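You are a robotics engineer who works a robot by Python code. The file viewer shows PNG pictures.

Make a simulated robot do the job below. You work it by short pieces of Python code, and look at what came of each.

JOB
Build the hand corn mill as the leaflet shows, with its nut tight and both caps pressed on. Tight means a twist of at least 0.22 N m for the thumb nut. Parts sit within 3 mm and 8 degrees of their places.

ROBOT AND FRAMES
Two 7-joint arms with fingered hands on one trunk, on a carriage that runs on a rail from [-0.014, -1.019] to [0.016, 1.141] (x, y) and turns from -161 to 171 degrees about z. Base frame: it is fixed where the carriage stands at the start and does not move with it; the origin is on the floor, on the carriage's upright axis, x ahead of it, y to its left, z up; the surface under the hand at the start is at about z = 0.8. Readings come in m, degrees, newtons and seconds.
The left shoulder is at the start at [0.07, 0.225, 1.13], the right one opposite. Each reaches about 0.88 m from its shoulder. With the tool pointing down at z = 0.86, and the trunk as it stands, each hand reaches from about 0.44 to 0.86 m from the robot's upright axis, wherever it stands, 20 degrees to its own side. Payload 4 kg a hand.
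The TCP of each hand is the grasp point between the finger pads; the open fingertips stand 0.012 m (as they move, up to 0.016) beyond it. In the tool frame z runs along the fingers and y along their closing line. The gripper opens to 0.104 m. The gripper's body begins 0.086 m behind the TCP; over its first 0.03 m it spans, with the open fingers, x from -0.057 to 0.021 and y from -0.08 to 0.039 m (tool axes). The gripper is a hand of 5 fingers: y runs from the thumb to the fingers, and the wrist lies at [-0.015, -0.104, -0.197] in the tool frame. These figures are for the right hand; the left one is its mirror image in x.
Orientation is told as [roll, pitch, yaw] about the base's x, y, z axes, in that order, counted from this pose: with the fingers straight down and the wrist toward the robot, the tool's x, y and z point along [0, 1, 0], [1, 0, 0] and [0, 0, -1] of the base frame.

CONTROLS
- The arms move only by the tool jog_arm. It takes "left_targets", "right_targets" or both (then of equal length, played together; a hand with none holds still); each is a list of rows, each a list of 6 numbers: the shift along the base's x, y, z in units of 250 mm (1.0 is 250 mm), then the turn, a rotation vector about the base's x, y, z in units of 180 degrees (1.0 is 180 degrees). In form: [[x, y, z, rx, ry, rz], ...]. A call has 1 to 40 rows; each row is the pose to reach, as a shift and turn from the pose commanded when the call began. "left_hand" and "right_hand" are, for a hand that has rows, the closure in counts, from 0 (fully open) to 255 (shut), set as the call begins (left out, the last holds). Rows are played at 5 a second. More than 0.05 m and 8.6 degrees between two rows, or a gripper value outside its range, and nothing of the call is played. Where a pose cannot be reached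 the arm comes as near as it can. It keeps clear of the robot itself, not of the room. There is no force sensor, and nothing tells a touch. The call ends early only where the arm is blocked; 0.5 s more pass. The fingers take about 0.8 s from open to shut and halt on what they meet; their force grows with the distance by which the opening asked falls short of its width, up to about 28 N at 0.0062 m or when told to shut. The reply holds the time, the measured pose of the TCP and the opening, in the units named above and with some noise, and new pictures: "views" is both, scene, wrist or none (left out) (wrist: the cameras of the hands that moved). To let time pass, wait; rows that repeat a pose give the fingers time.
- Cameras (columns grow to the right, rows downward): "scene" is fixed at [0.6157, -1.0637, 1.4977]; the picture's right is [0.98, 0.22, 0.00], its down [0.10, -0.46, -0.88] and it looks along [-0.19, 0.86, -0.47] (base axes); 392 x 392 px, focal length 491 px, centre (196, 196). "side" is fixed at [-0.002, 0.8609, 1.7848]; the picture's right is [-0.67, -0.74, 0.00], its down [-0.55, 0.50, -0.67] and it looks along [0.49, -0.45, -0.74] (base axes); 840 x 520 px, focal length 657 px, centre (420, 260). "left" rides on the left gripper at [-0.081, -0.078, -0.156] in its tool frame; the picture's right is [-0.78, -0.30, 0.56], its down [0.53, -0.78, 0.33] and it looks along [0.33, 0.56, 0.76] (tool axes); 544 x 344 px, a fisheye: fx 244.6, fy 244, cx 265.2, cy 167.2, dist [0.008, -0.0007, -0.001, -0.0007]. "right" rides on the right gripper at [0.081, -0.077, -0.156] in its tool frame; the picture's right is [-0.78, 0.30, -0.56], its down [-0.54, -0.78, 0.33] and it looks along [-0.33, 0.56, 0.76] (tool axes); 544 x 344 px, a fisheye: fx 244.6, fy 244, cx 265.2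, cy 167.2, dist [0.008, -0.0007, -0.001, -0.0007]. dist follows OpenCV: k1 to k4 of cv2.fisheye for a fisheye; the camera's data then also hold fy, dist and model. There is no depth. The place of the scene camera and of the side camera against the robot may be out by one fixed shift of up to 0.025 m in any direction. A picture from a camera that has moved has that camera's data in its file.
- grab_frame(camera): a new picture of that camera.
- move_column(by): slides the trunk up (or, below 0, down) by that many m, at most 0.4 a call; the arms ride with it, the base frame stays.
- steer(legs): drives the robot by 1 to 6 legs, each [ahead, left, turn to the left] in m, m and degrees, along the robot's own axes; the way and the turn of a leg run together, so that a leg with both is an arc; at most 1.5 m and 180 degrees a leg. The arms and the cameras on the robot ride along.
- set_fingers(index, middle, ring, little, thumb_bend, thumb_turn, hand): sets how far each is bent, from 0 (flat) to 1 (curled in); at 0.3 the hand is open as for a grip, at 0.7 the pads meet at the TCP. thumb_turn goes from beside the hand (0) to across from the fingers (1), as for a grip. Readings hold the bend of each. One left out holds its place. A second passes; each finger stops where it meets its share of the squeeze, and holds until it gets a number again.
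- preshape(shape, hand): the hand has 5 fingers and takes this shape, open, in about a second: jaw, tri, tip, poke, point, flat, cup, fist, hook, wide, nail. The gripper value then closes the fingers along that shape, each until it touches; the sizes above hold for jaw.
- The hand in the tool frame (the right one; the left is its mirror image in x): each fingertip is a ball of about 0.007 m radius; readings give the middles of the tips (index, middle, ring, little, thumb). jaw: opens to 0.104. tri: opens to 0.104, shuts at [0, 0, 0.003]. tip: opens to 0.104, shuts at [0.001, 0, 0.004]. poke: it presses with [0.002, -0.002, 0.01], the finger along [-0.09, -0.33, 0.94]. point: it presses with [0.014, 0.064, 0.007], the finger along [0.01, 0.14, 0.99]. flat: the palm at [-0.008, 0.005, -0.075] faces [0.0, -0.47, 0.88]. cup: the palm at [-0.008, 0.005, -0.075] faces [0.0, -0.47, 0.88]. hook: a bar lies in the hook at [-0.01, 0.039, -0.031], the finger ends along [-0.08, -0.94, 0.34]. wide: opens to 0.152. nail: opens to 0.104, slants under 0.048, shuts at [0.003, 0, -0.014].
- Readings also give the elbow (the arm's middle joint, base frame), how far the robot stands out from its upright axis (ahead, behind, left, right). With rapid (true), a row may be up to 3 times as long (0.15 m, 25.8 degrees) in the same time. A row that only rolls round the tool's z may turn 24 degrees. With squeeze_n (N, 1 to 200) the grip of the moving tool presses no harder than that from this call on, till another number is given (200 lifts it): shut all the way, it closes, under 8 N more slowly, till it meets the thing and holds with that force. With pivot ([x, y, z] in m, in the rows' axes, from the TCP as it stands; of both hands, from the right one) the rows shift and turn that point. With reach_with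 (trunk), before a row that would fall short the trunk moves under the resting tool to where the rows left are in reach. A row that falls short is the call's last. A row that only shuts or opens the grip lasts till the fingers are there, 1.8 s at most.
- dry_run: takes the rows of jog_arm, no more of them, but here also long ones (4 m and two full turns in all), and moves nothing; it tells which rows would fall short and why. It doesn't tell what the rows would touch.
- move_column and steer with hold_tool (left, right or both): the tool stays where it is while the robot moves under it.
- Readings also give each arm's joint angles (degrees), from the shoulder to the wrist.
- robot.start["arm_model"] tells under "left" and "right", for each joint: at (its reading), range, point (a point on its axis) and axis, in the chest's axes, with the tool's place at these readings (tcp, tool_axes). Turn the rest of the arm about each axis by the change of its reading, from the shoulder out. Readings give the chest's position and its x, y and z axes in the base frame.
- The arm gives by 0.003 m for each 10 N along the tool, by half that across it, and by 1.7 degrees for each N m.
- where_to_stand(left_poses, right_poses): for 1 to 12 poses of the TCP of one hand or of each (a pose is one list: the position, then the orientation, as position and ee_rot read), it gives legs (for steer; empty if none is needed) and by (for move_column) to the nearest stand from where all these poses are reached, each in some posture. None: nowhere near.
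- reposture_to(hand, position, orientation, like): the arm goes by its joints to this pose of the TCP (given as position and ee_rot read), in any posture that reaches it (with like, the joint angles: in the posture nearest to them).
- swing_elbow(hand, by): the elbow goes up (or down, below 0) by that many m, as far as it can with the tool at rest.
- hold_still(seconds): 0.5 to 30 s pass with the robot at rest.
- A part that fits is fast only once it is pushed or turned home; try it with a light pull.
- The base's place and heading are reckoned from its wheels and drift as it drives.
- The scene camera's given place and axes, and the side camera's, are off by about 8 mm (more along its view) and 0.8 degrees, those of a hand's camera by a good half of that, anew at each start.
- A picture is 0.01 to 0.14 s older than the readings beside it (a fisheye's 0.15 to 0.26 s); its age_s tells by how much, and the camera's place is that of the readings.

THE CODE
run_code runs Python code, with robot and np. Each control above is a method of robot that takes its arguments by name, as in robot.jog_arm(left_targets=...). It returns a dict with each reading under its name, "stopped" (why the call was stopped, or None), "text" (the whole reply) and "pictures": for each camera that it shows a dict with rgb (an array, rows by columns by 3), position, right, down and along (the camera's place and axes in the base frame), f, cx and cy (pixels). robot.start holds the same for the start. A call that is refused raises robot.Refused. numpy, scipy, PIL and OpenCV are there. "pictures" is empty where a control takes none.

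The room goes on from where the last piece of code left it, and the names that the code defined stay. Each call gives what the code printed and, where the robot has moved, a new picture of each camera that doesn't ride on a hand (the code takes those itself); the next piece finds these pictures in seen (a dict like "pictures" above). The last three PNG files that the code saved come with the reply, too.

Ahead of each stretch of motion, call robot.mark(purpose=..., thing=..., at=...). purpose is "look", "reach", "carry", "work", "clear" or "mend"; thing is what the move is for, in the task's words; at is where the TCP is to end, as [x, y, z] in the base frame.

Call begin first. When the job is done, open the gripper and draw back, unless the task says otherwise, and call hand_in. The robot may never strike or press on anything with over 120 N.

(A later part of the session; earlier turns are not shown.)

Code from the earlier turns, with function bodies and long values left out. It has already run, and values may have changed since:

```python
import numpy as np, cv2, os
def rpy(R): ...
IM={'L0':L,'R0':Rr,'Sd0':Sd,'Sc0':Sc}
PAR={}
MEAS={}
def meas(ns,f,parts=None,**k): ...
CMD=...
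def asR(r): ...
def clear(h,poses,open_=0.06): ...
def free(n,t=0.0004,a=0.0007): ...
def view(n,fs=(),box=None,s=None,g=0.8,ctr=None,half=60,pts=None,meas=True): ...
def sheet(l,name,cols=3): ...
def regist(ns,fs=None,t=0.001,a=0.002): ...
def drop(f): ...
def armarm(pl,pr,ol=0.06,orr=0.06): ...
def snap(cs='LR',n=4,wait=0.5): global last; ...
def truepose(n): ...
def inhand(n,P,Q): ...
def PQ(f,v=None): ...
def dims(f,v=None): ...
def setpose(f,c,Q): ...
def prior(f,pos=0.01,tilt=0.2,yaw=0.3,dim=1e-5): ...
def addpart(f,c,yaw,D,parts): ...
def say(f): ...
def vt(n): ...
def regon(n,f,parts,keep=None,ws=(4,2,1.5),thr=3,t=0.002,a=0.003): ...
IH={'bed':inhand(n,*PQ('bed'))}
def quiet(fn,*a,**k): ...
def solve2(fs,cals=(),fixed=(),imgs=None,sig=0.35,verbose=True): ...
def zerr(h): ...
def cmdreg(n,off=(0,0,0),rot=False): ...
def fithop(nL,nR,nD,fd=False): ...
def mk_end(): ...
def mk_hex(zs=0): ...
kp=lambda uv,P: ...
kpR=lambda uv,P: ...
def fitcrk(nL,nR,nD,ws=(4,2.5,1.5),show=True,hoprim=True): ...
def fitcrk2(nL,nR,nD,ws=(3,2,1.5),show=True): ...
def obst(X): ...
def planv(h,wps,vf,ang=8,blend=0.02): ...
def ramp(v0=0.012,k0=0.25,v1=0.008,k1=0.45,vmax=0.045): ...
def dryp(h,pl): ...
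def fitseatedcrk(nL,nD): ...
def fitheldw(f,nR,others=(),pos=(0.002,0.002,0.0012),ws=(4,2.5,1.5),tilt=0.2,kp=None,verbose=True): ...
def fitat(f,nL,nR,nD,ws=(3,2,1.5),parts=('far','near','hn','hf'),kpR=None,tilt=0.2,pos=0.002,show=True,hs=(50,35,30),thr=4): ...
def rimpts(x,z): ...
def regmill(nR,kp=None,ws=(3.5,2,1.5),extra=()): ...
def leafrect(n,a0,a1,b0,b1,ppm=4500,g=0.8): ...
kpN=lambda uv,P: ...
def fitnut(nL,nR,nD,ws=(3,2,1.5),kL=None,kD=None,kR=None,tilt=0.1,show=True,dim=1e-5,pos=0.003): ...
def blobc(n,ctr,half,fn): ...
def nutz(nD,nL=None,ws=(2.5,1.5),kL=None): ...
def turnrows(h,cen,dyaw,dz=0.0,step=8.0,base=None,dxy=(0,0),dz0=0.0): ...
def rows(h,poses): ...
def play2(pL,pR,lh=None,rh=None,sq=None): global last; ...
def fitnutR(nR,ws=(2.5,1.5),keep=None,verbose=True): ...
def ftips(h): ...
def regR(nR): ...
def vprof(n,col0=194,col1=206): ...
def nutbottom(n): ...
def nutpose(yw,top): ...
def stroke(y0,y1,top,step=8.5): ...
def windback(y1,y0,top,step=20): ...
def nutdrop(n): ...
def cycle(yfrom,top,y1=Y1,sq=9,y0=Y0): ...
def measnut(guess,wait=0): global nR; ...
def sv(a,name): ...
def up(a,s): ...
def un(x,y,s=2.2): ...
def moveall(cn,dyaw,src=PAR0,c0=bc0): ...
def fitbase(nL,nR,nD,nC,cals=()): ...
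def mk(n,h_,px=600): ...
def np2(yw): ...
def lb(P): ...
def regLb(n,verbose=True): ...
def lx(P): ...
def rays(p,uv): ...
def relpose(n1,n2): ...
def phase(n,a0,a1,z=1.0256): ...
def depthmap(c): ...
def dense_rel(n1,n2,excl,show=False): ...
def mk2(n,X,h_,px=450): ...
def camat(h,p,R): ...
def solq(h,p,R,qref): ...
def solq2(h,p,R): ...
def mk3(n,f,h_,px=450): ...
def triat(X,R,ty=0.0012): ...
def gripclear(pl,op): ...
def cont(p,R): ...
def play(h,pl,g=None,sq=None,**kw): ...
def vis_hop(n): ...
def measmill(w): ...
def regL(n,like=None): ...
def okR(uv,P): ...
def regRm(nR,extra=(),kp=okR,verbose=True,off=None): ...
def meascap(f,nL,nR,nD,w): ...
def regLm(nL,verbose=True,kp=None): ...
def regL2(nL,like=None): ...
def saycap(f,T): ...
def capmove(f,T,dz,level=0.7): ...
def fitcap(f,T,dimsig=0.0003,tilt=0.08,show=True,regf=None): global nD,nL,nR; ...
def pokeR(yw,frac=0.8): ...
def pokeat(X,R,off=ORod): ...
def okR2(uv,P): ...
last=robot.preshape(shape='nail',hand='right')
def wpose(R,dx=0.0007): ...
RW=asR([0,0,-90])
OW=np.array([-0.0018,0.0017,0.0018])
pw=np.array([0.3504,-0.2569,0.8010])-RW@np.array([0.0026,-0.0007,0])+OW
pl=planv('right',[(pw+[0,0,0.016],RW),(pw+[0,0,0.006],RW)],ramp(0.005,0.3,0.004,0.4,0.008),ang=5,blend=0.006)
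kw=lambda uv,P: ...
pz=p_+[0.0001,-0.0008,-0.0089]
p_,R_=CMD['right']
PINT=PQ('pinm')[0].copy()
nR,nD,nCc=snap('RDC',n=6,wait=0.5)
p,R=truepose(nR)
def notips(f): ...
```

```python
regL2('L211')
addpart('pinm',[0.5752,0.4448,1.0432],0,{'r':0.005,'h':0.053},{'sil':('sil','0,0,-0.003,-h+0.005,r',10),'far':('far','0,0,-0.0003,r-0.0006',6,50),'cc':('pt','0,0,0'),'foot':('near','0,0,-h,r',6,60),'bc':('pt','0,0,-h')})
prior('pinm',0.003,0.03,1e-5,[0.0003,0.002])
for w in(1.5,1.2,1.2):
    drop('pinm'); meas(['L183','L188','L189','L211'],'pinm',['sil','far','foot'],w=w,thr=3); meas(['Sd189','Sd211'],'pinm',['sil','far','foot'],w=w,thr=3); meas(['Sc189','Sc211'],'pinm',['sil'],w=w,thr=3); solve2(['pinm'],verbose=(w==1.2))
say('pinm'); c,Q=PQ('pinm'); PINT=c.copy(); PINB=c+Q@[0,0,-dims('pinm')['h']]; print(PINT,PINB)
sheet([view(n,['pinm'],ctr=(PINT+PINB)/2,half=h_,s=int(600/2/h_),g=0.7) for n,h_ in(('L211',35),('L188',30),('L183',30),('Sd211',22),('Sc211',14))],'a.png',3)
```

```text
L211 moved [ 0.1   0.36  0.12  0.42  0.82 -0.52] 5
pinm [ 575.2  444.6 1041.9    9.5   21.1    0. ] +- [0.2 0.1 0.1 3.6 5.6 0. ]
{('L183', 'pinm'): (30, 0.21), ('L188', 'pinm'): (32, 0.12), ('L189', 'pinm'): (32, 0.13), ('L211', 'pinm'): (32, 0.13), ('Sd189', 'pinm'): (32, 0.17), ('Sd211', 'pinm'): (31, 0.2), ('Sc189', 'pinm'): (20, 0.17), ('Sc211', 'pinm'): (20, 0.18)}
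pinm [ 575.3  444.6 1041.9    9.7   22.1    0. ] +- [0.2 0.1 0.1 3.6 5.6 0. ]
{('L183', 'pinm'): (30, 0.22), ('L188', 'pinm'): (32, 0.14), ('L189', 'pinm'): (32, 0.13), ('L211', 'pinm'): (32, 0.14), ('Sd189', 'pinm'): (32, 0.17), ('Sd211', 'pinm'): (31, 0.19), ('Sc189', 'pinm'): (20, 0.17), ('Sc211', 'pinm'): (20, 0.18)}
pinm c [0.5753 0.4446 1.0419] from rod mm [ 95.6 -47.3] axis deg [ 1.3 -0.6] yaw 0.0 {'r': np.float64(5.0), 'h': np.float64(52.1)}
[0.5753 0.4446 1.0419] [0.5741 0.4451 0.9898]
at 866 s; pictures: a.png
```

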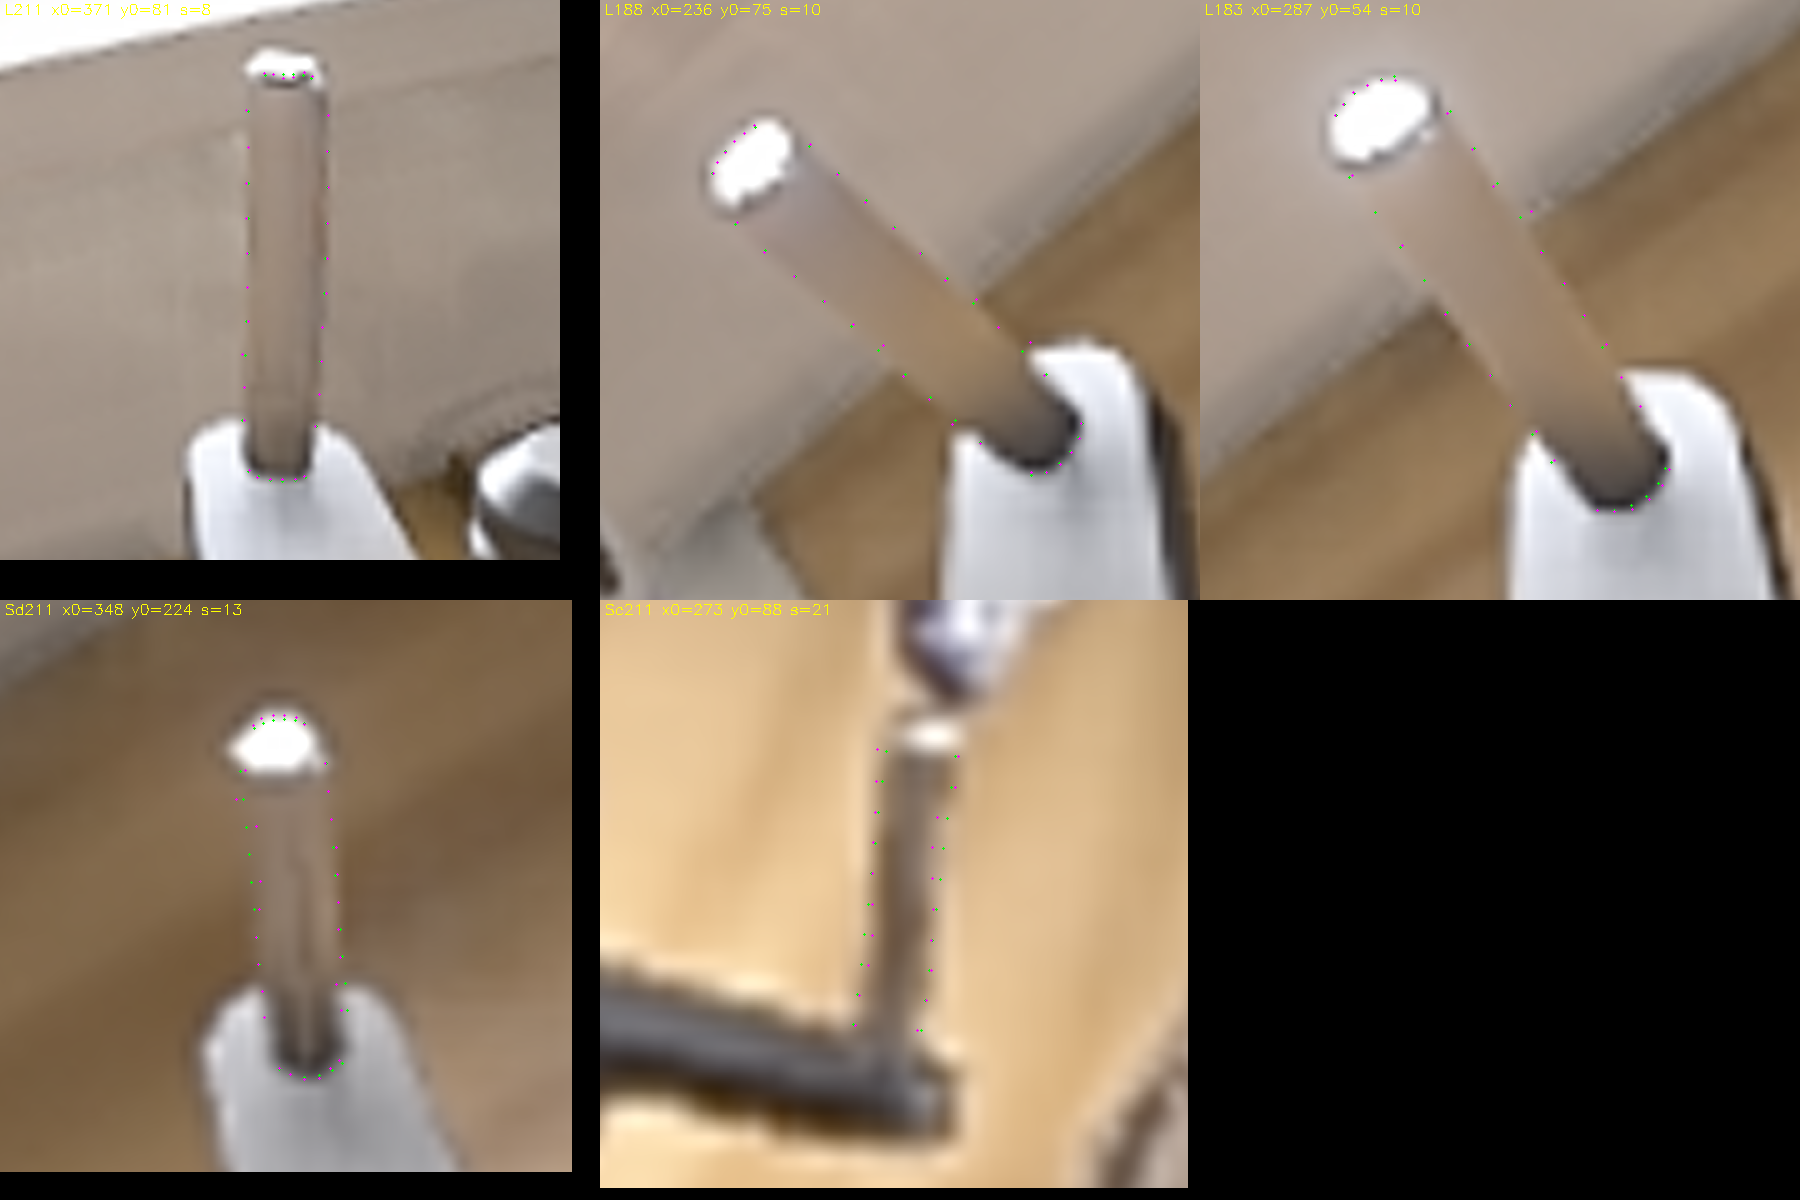

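```python
PAR['pinm'][:8]=[0.5742,0.4453,1.0442,0,0,0,0.005,0.0545]; prior('pinm',0.003,0.03,1e-5,[0.0003,0.002])
for w in(1.2,1.2):
    drop('pinm'); meas(['L183','L188','L189','L211'],'pinm',['sil','far','foot'],w=w,thr=3); meas(['Sd189','Sd211'],'pinm',['sil','far','foot'],w=w,thr=3); meas(['Sc189','Sc211'],'pinm',['sil'],w=w,thr=3); solve2(['pinm'],verbose=False)
say('pinm'); c,Q=PQ('pinm'); PINT=c.copy(); PINB=c+Q@[0,0,-dims('pinm')['h']]; print(PINT,PINB)
sheet([view(n,['pinm'],ctr=(PINT+PINB)/2,half=h_,s=int(600/2/h_),g=0.7) for n,h_ in(('L211',35),('L188',30),('Sd211',22))],'a.png',3)
PINR=[0.0052,0.0545]
RPn=asR([5,0,40]); OP=np.array([0.0005,-0.001,-0.001])
wih=np.array([0.003,-0.002,-0.0145])
hv=PINT+[0,0,0.014]-RPn@wih+OP; print(hv)
p_,R_=CMD['right']
W=[(p_+[0.03,0.0,0.05],[0,0,-85]),([0.48,-0.2,0.95],[0,0,-55]),([0.54,0.05,1.02],[2,0,-10]),([0.572,0.33,1.068],[5,0,32]),(hv+[0,-0.01,0.012],RPn),(hv,RPn)]
pl=planv('right',W,ramp(0.01,0.3,0.006,0.4,0.04),ang=7,blend=0.035)
print(len(pl),clear('right',pl[2:-3],0.02),armarm([CMD['left']]*len(pl),pl,0.036,0.03))
dn=[(hv-[0,0,dz],RPn) for dz in(0.02,0.04,0.066)]
print(armarm([CMD['left']]*3,dn,0.036,0.045))
ok=dryp('right',pl+dn)
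```

```text
pinm c [0.5745 0.4451 1.0447] from rod mm [ 94.9 -46.8] axis deg [0.1 0.2] yaw -0.0 {'r': np.float64(5.0), 'h': np.float64(55.1)}
[0.5745 0.4451 1.0447] [0.5744 0.4449 0.9897]
[0.5777 0.4441 1.043 ]
27 {'pin': (0.012, 21, 14)} (np.float64(0.121), 26)
(np.float64(0.111), 1)
30 rows: every row is in reach
right
at 866 s; pictures: scene, side, a.png
```

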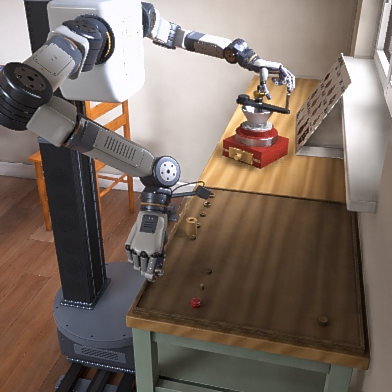

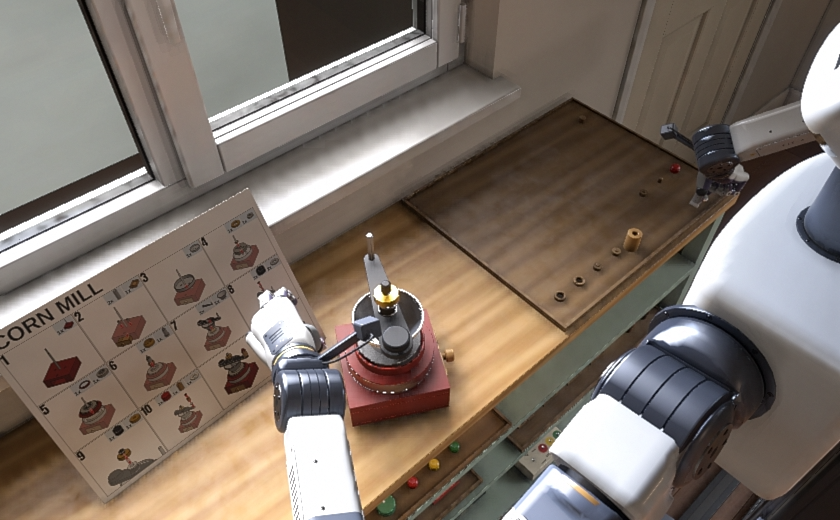

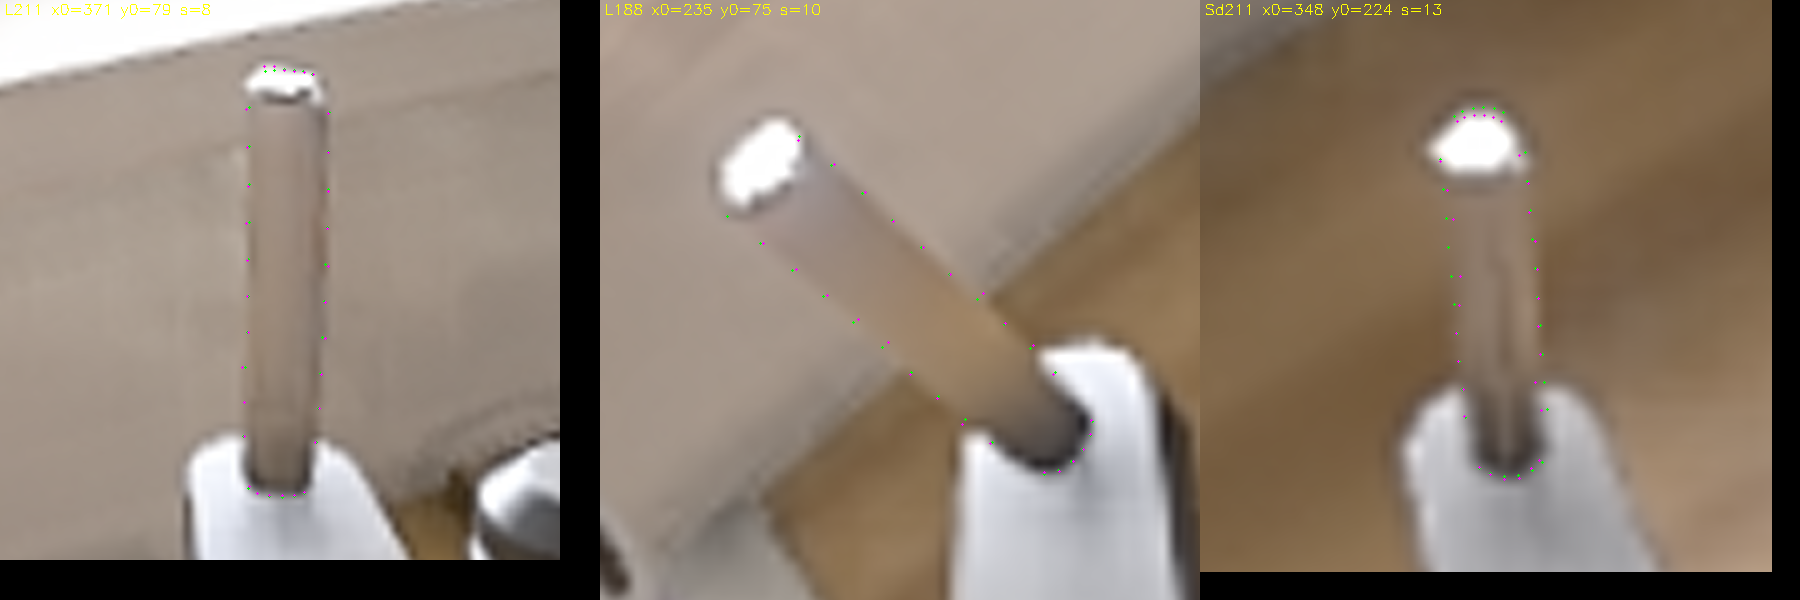

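```python
robot.mark(purpose='carry',thing='white washer',at=[float(x) for x in hv-[0,0,0.063]])
r=play('right',pl); print(ftips('right'))
nL,nR,nD,nCc=snap('LRDC',n=6,wait=0.5); regL2(nL); cmdreg(nR,OP)
setpose('ww',PINT+[0,0,0.0153],RPn@np.diag([1,-1,-1.])); drop('ww'); PAR['ww'][6:9]=[0.0118,0.0061,0.0026]
sheet([view(nL,['ww','pinm'],ctr=PINT+[0,0,0.01],half=40,s=10,meas=False,g=0.7),view(nR,['ww','pinm','nt','crk'],box=(80,130,330,344),s=4,meas=False,g=0.7),view(nD,['ww','pinm'],ctr=PINT+[0,0,0.01],half=25,s=16,meas=False,g=0.7),view(nCc,['ww','pinm'],ctr=PINT+[0,0,0.01],half=16,s=25,meas=False,g=0.7)],'a.png',2)
```

```text
t 871.9 right pos [0.5796, 0.4441, 1.0418] err mm [ 1.9  0.  -1.2] rot [5.1, 0.1, 39.9] open 0.0168 q [88.0, 4.8, -87.1, 79.2, -111.5, 59.8, -138.9]
[[2.9, 11.9, -13.3], [-9.1, -3.9, -53.6], [2.0, -22.0, -14.0]]
L215 tcp from cam [0.5367 0.6027 0.9917] [-27.75 -23.56   3.72] minus cmd mm [ 1.3 -1.1 -1.9]
R215 tcp from cam [0.5803 0.4435 1.0431] [ 5.17  0.06 40.31] minus cmd mm [ 2.6 -0.5  0.1]
L215 moved [ 0.06  0.2   0.17  0.89  0.89 -0.61] 4
at 872 s; pictures: scene, side, a.png
```

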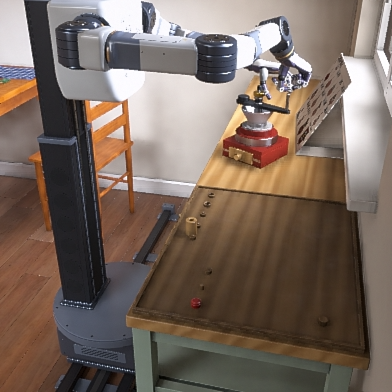

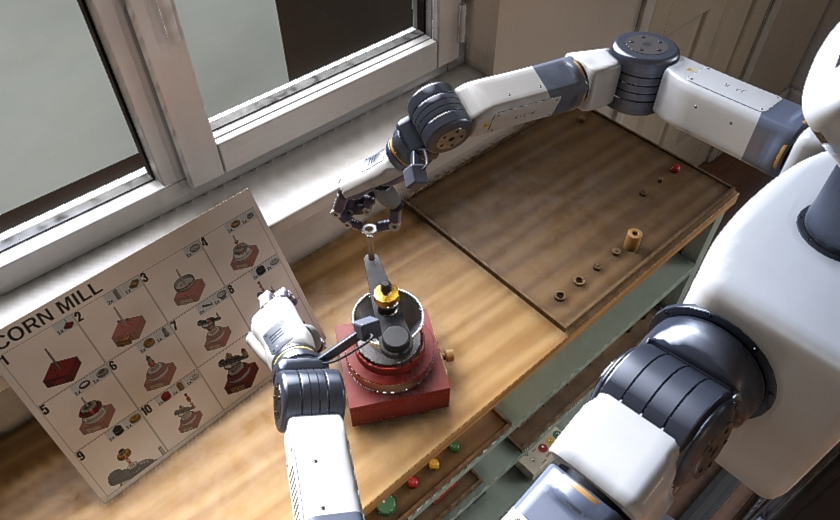

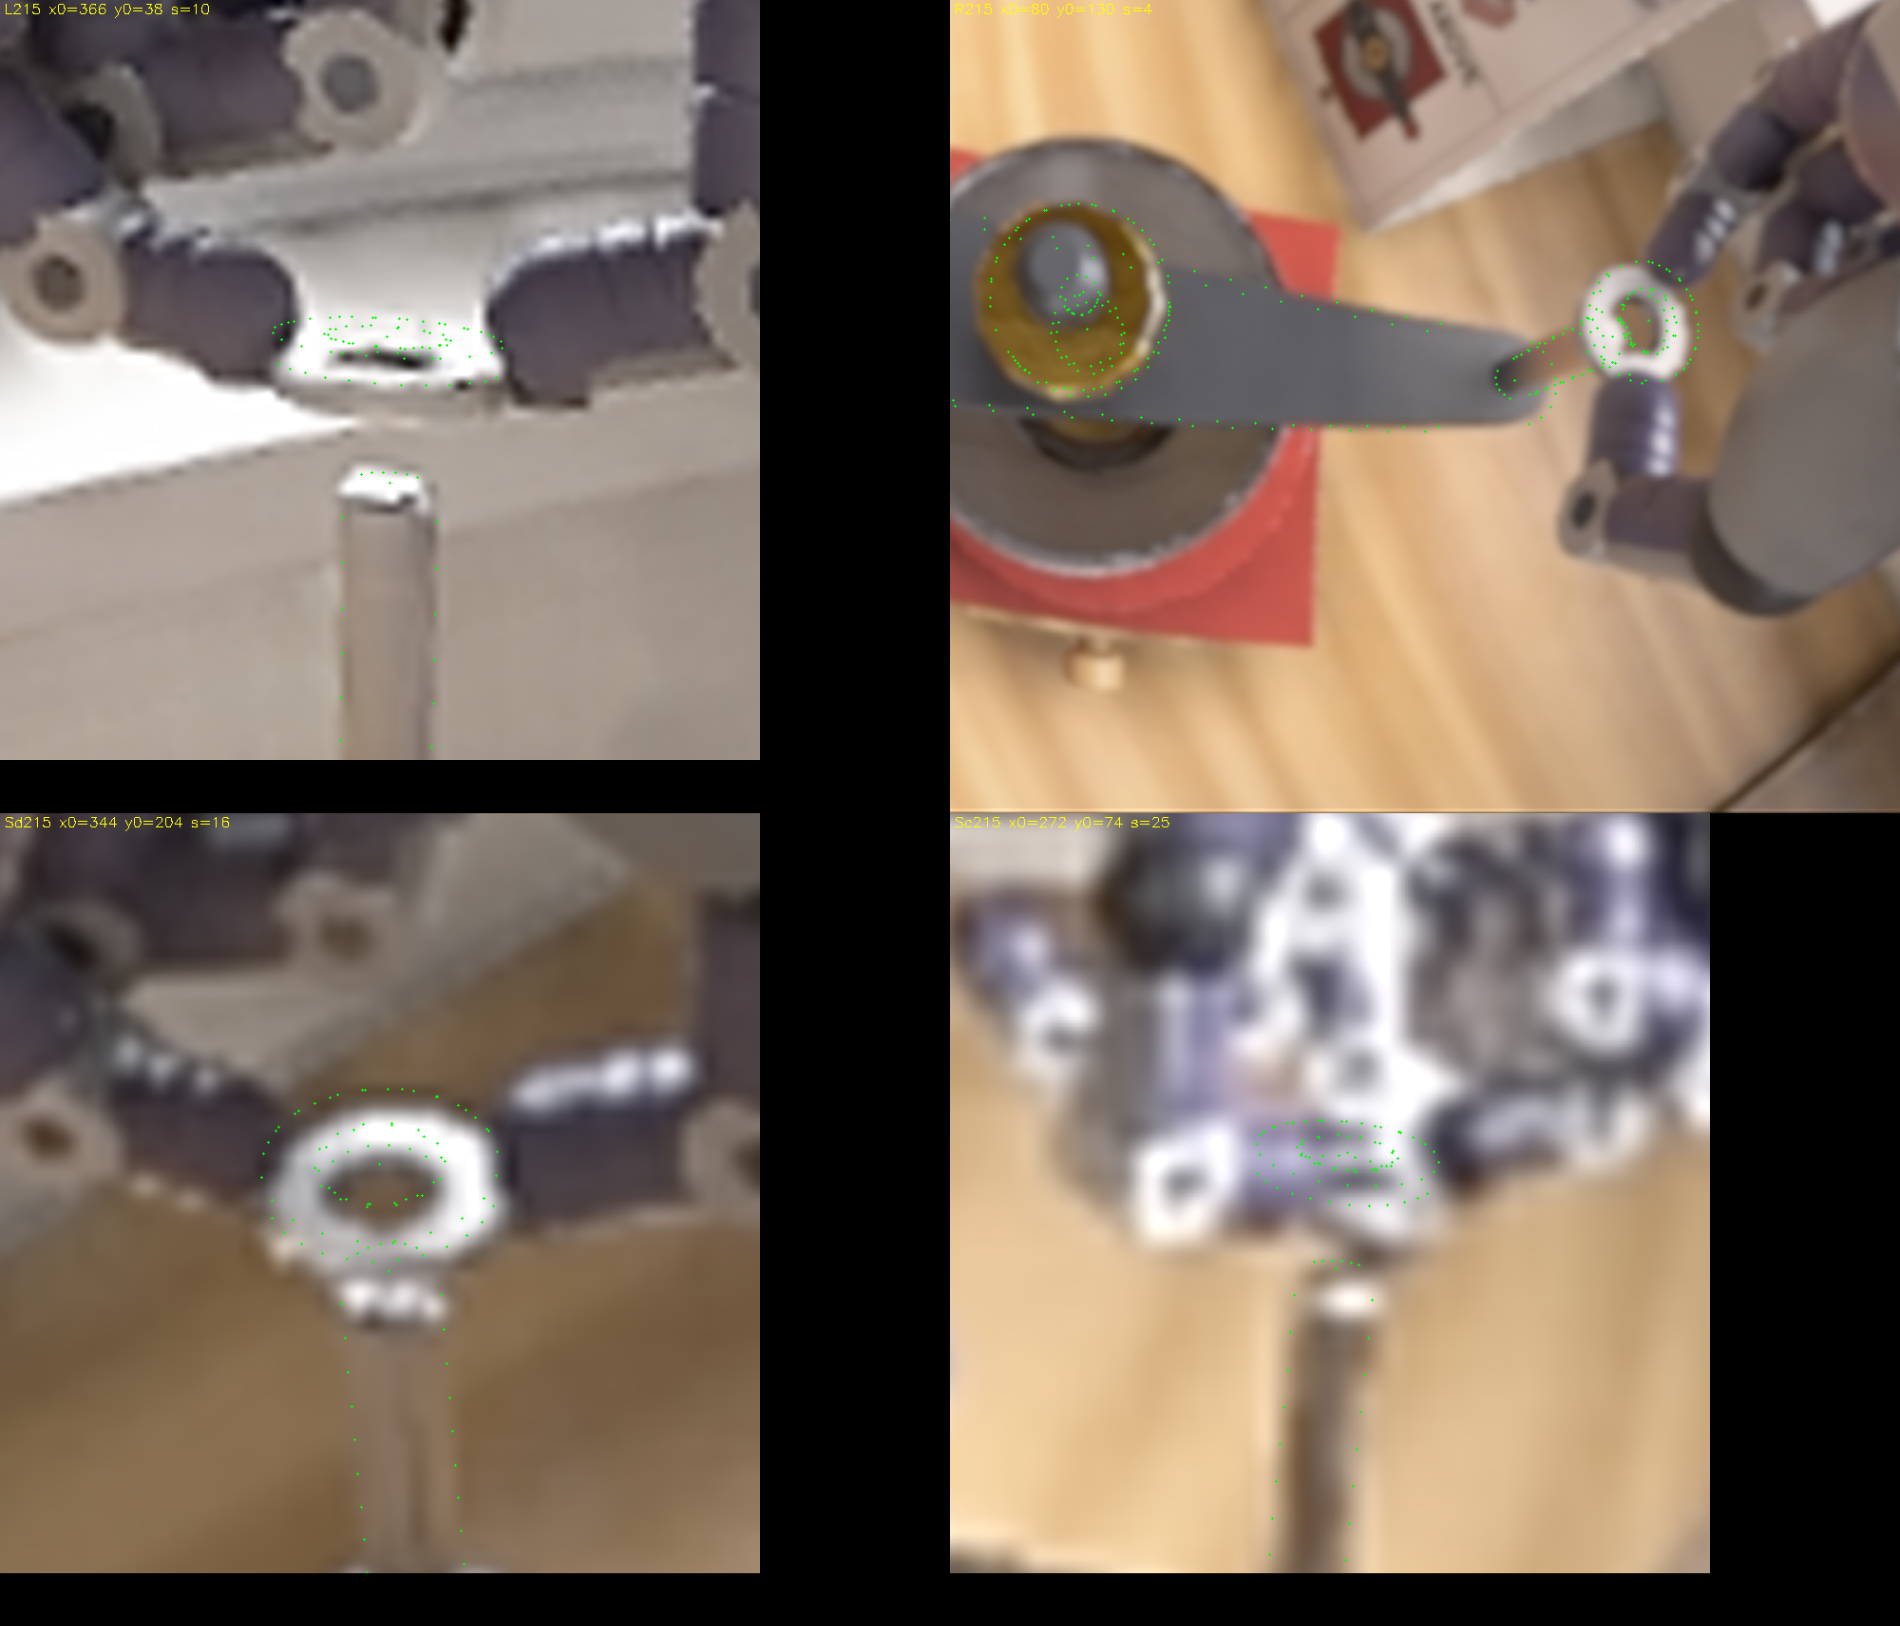

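```python
def regRp(nR,verbose=True,off=None,pin=True):
    cmdreg(nR,OP if off is None else off); free(nR,0.002,0.003)
    for w in(4,2.5,1.5):
        meas([nR],'nt',['top'],w=w,thr=3); meas([nR],'crk',['e1','e2'],w=w,thr=3,keep=lambda uv,P: 0.035<lx(P)[0]<0.09)
        if pin: meas([nR],'pinm',['sil','foot'],w=min(w,2.5),thr=3,keep=lambda uv,P: P[2]<pin if isinstance(pin,float) else P[2]<1.025)
        meas([nR],'base',['F','Rt','B'],w=w,thr=3,keep=lambda uv,P: lb(P)[0]>0.055 and abs(lb(P)[1])>0.04)
        quiet(regist,[nR],['nt','pinm','base'],0.002,0.003)
    for k in[k for k in MEAS if k[0]==nR and k[1]=='crk']: MEAS.pop(k)
    if verbose: print(nR,'cmd-true',np.round((IM[nR]['cmd'][0]-truepose(nR)[0])*1000,1),np.round(rpy(truepose(nR)[1]),2))
regRp(nR)
PAR['ww'][2]-=0.0028
def fitww(nL,nR,nD):
    prior('ww',0.003,0.15,1e-5,[0.0003,0.0003,0.0003])
    for w in(2.5,2,1.5):
        drop('ww'); meas([nR],'ww',['far','near','hn'],w=w,thr=3,keep=notips('ww')); meas([nD],'ww',['far','hn'],w=min(w,1.5),thr=4,keep=notips('ww'))
        meas([nL],'ww',['hn'],w=min(w,1.5),thr=4)
        solve2(['ww'],[nR],fixed=['nt','pinm','base'],imgs=[nL,nR,nD],verbose=(w==1.5))
    say('ww'); print('from pin',np.round((PQ('ww')[0]-PINT)*1000,1),'in hand',np.round(inhand(nR,*PQ('ww'))[0]*1000,1),'cmd-true',np.round((IM[nR]['cmd'][0]-truepose(nR)[0])*1000,1))
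    c=PQ('ww')[0]
    sheet([view(nL,['ww','pinm'],ctr=c,half=28,s=14,g=0.9),view(nR,['ww','pinm'],ctr=c,half=40,s=10,g=0.9),view(nD,['ww','pinm'],ctr=c,half=18,s=22,g=0.9)],'a.png',2)
fitww(nL,nR,nD)
```

```text
R215 cmd-true [-0.7  0.  -0. ] [ 4.87  0.22 39.76]
calR215 [ -2.4   2.8  -0.8  -7.   -2.5 -10.3] +- [0.4 0.4 0.4 1.5 1.7 1.6]
ww [ 574.7  444.3 1057.1   85.3  138.4 2268.9] +- [ 0.4  0.2  0.3 28.  22.4  0. ]
{('R215', 'nt'): (16, 0.44), ('R215', 'pinm'): (17, 0.13), ('R215', 'base'): (9, 0.28), ('R215', 'ww'): (18, 0.24), ('Sd215', 'ww'): (14, 0.13), ('L215', 'ww'): (6, 0.21)}
ww c [0.5747 0.4443 1.0571] from rod mm [ 95.1 -47.6] axis deg [ 7.9 -4.9] yaw 130.0 {'r': np.float64(11.5), 'ri': np.float64(6.5), 'h': np.float64(2.4)}
from pin [ 0.2 -0.7 12.4] in hand [  3.7  -2.7 -14.2] cmd-true [-0.6 -0.1  0.4]
at 872 s; pictures: a.png
```

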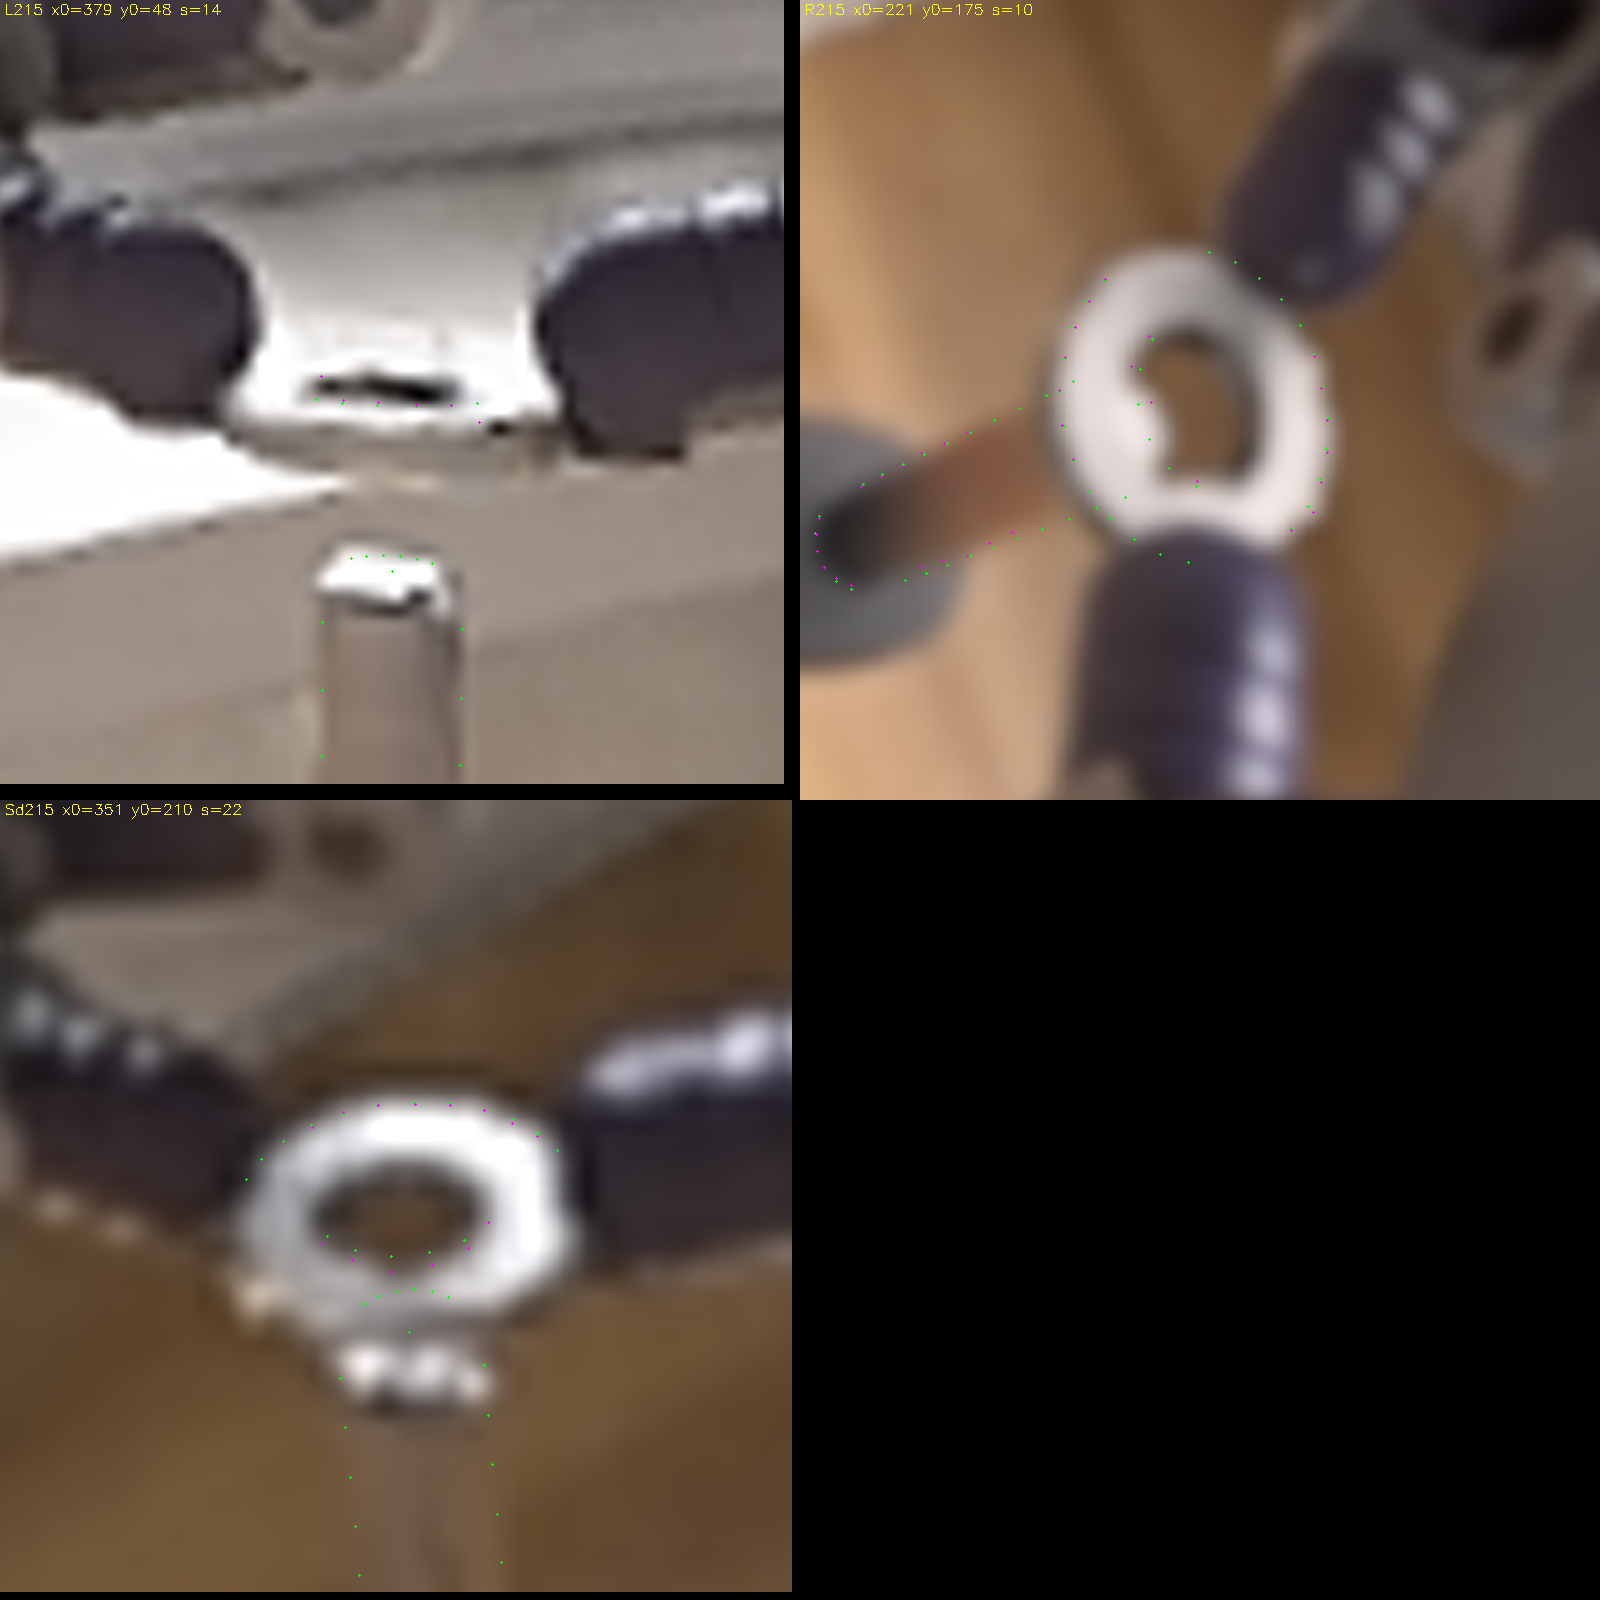

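```python
p_,R_=CMD['right']; q_=p_+[-0.0002,0.0006,0]
r=play('right',[(q_-[0,0,dz],R_) for dz in(0.004,0.008,0.011,0.014,0.0175)]); print(ftips('right'))
nL,nR,nD=snap('LRD',n=4,wait=0.5); regL2(nL); regRp(nR)
PAR['ww'][:3]+=CMD['right'][0]-p_; drop('ww'); c=PQ('ww')[0]
sheet([view(nL,['ww','pinm'],ctr=c,half=28,s=14,g=0.9,meas=False),view(nR,['ww','pinm'],ctr=c,half=40,s=10,g=0.9,meas=False)],'a.png',2)
```

```text
t 873.7 right pos [0.5786, 0.4448, 1.0246] err mm [ 1.1  0.1 -0.9] rot [5.1, 0.1, 40.4] open 0.0168 q [86.6, 4.9, -88.1, 79.1, -112.5, 58.3, -139.2]
[[2.9, 11.9, -13.3], [-9.1, -3.9, -53.6], [2.0, -22.0, -14.0]]
L216 tcp from cam [0.5367 0.6027 0.9918] [-27.75 -23.56   3.71] minus cmd mm [ 1.3 -1.1 -1.8]
R216 tcp from cam [0.5799 0.4446 1.0246] [ 5.1   0.08 40.32] minus cmd mm [ 2.4 -0.1 -0.9]
L216 moved [ 0.13  0.11  0.25  1.09  1.01 -0.37] 5
R216 cmd-true [-1.4  0.5  0.8] [ 4.8   0.33 39.92]
at 874 s; pictures: scene, side, a.png
```

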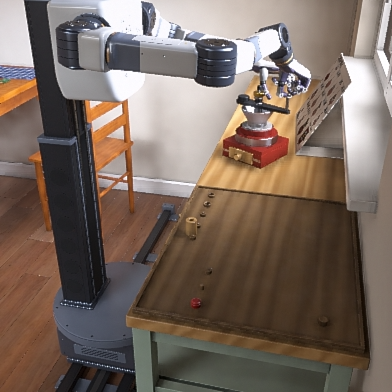

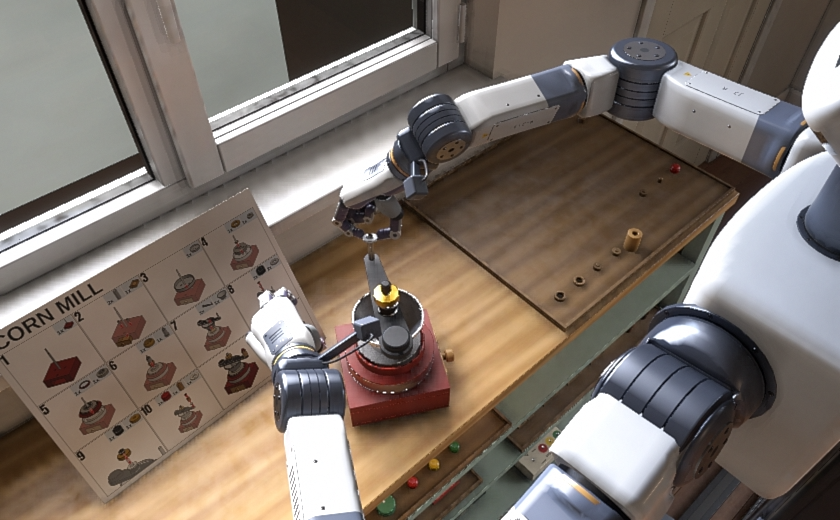

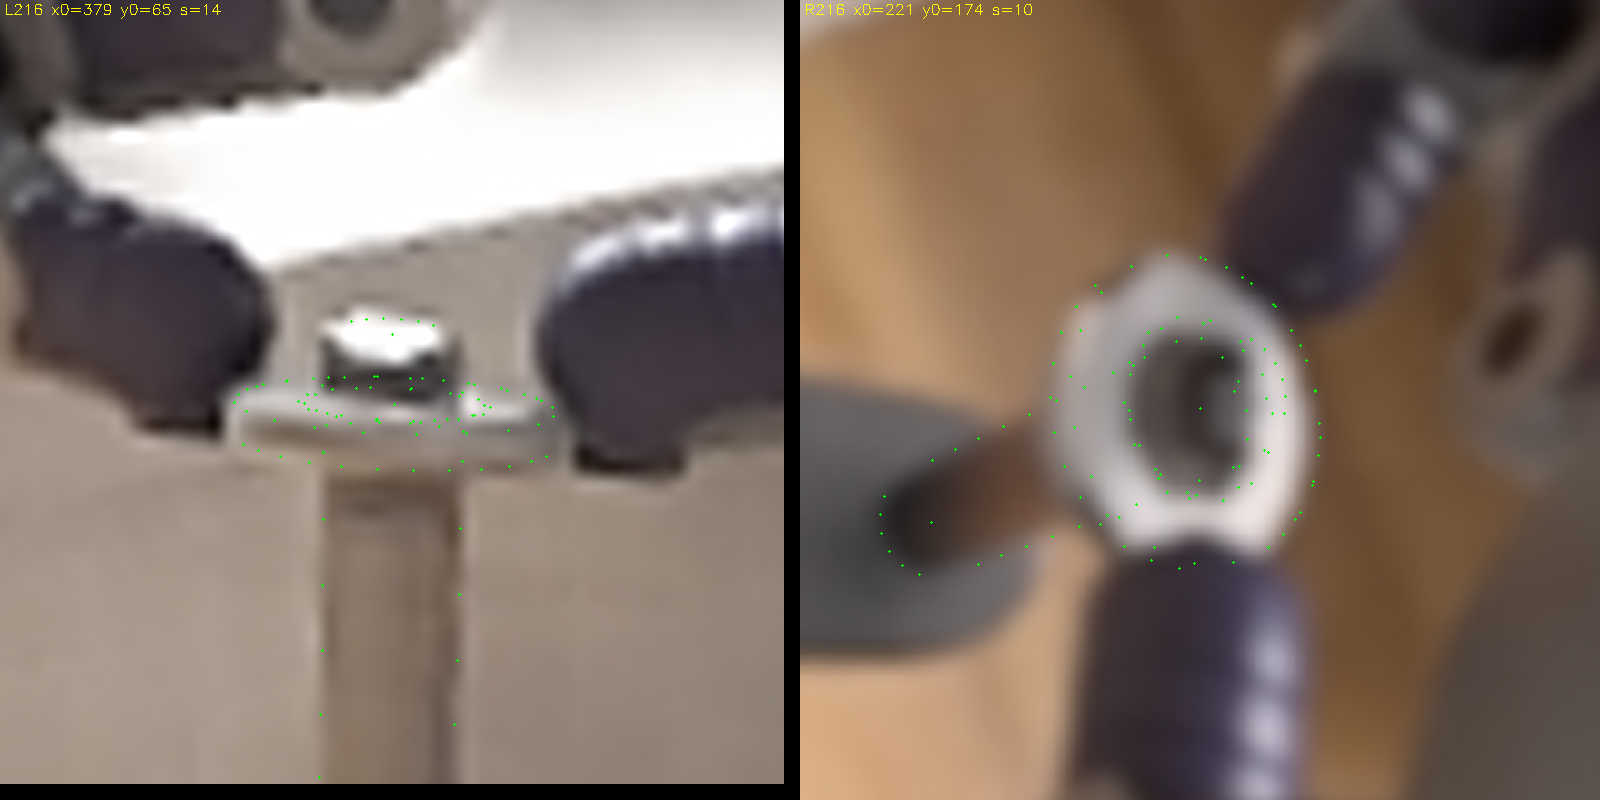

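```python
p_,R_=CMD['right']
r=play('right',[(p_-[0,0,dz],R_) for dz in(0.004,0.010,0.016,0.022)]); z1=zerr('right'); print('zerr',z1)
if z1<0.002:
    r=play('right',[(p_-[0,0,dz],R_) for dz in(0.028,0.034,0.039,0.0425)]); print(zerr('right'),ftips('right'))
nL,nR,nD=snap('LRD',n=4,wait=0.5); regL2(nL); regRp(nR,pin=False)
PAR['ww'][:3]+=CMD['right'][0]-p_; drop('ww'); c=PQ('ww')[0]
sheet([view(nL,['ww','pinm'],ctr=c+[0,0,0.02],half=45,s=9,g=0.9,meas=False),view(nR,['ww','pinm'],ctr=c,half=50,s=8,g=0.9,meas=False)],'a.png',2)
```

```text
t 875.4 right pos [0.5781, 0.4441, 1.0031] err mm [ 0.6 -0.6 -0.4] rot [5.0, 0.1, 40.4] open 0.0168 q [84.8, 4.8, -89.3, 78.7, -114.2, 56.6, -138.7]
zerr -0.00040345282393849935
t 876.5 right pos [0.5776, 0.4447, 0.9821] err mm [ 0.1  0.  -0.9] rot [5.2, 0.1, 40.5] open 0.0168 q [83.0, 4.7, -90.6, 78.2, -116.0, 54.9, -138.2]
-0.0009034528239386663 [[2.9, 11.9, -13.3], [-9.1, -3.9, -53.6], [2.0, -22.0, -14.0]]
L217 tcp from cam [0.5367 0.6027 0.9918] [-27.75 -23.56   3.72] minus cmd mm [ 1.3 -1.1 -1.8]
R217 tcp from cam [0.5792 0.4441 0.9816] [ 5.17  0.09 40.33] minus cmd mm [ 1.8 -0.6 -1.4]
L217 moved [ 0.27 -0.02  0.17  1.27  1.19 -0.25] 5
R217 cmd-true [-1.   0.6 -0.1] [ 4.95  0.24 40.21]
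at 877 s; pictures: scene, side, a.png
```

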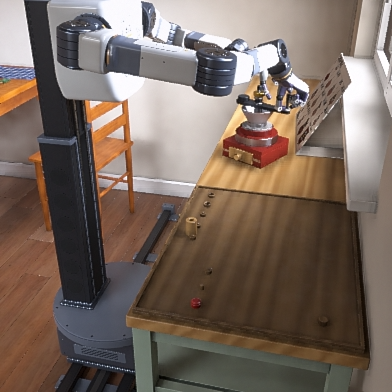

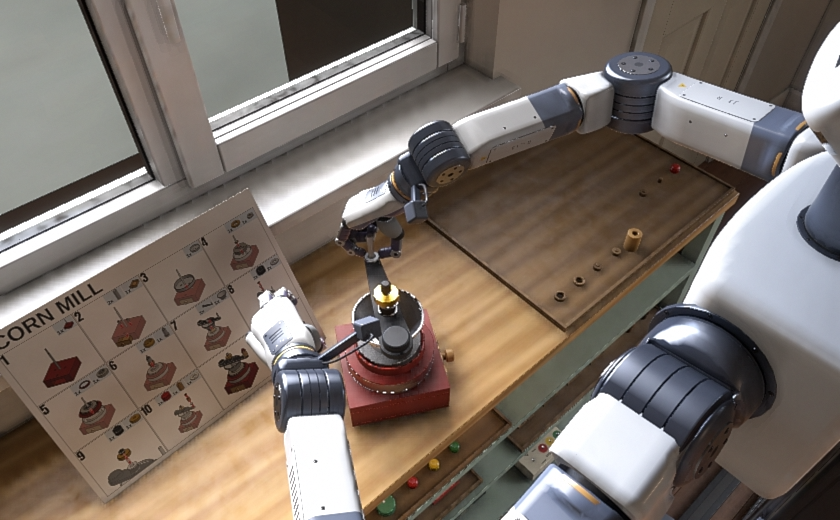

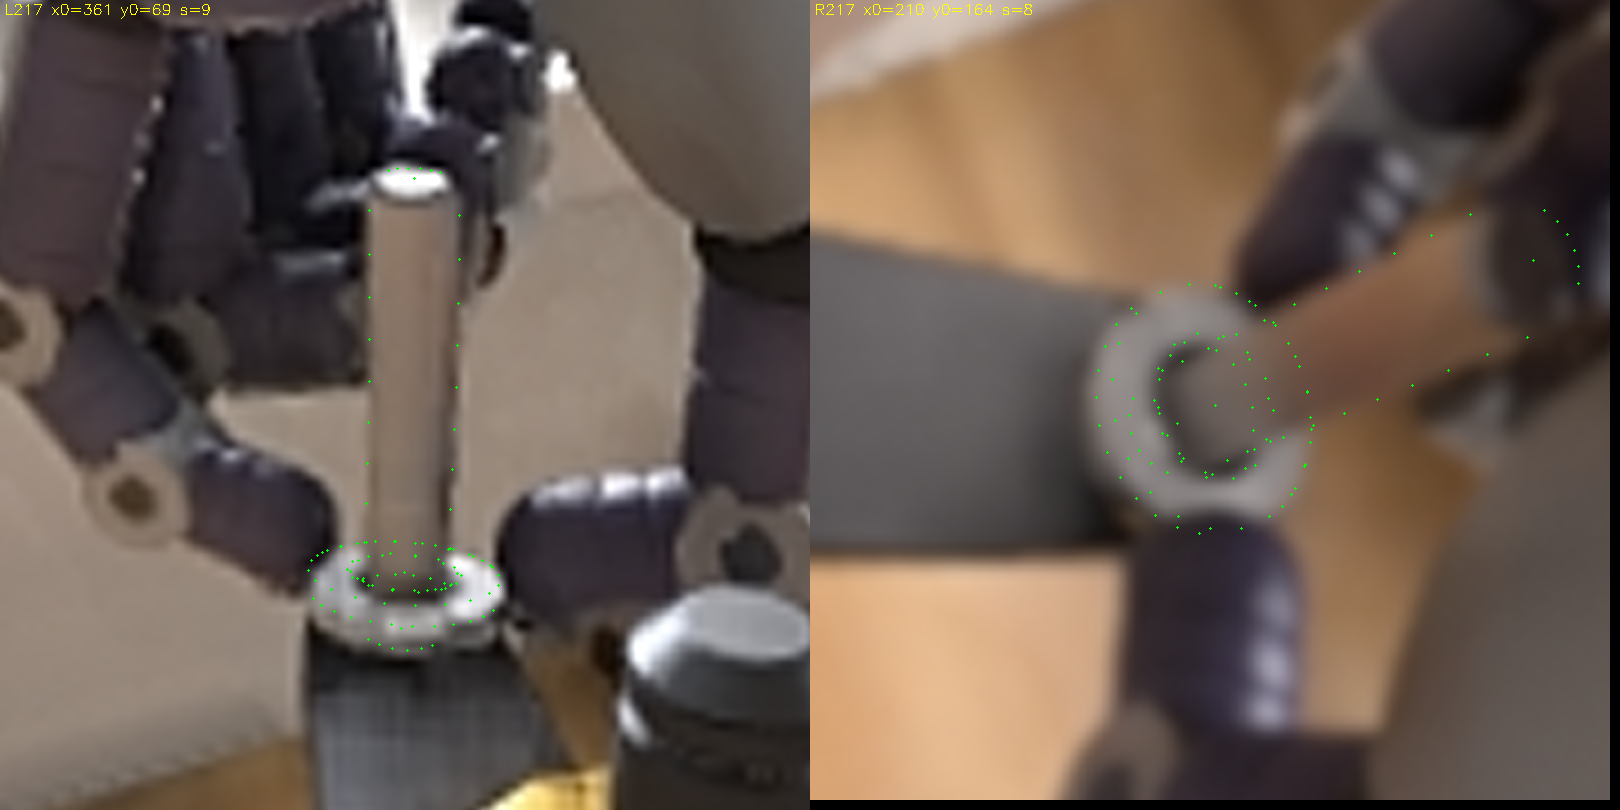

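```python
GP={'far':('far','0,0,-0.0002,r-0.0002',12,75),'tn':('near','0,0,-0.0003,r-0.0003',10,60),'near':('near','0,0,-h+0.0002,r-0.0002',12,72),'sil':('sil','0,0,-0.003,-h+0.003,r',7),'hole':('circ','0,0,0,ri',14),'cc':('pt','0,0,0'),'bc':('pt','0,0,-h')}
addpart('gp',[0.382,-0.0492,0.8514],0,{'r':0.0135,'h':0.04,'ri':0.006},GP); prior('gp',0.003,1e-4,1e-5,[0.0008,0.002,0.0008])
for w in(2.5,1.5,1.5):
    drop('gp'); meas(['Sd215','Sc215','L23','L22'],'gp',['far','near','sil','hole'],w=w,thr=3); solve2(['gp'],verbose=False)
say('gp'); sheet([view(n,['gp'],ctr=PQ('gp')[0]-[0,0,0.02],half=h_,s=int(600/2/h_),g=0.7) for n,h_ in(('Sd215',20),('Sc215',16),('L23',37))],'a.png',3)
RG=asR([4,0,20]); OG=np.array([-0.0005,-0.0005,0.0])
gc=PQ('gp')[0]; pgp=gc-[0,0,0.009]-RG@np.array([0.0023,-0.0008,-0.0155])+OG; hg=pgp+[0,0,0.028]; print(pgp)
p_,R_=CMD['right']; ex=-R_[:,0]; ex[2]=0
W=[(p_+ex*0.035+[0,0,0.012],R_),([0.57,0.30,1.0],[5,0,34]),([0.43,0.03,0.92],[4,0,22]),(hg+[0.002,0.005,0.012],RG),(hg,RG)]
pl=planv('right',W,ramp(0.005,0.4,0.007,0.45,0.045),ang=7,blend=0.025); pl=[(p_,R_)]+pl
for p,R in pl[:7]: print(np.round(p,4),'pin in tool',np.round((np.r_[PINT[:2],p[2]+0.0145]-p)@R*1000,1))
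print(len(pl),clear('right',pl[4:],0.03),[int(cont(p,R)[0]) for p,R in pl[10:]])
ok=dryp('right',pl+[(pgp,RG)])
```

```text
gp c [ 0.3814 -0.0488  0.8505] from rod mm [ -98.3 -540.7] axis deg [ 0. -0.] yaw 0.0 {'r': np.float64(14.0), 'h': np.float64(39.4), 'ri': np.float64(5.8)}
[ 0.382  -0.0502  0.8259]
[0.5775 0.4447 0.983 ] pin in tool [  3.5  -2.  -14.3]
[0.5811 0.4403 0.9849] pin in tool [  9.1  -2.  -13.8]
[0.5864 0.4339 0.9878] pin in tool [ 17.4  -2.  -13. ]
[0.5926 0.4232 0.9916] pin in tool [ 29.5   0.2 -12. ]
[0.5955 0.4048 0.9952] pin in tool [ 45.6   9.3 -10.6]
[0.5895 0.3772 0.9967] pin in tool [63.8 29.9 -9. ]
[0.5796 0.3378 0.9984] pin in tool [90.8 58.8 -6.6]
20 {'crank': (0.022, 0, 14), 'pin': (0.029, 0, 14)} [25, 20, 17, 14, 13, 13, 15, 16, 17, 18]
21 rows: every row is in reach
right
at 877 s; pictures: scene, side, a.png
```

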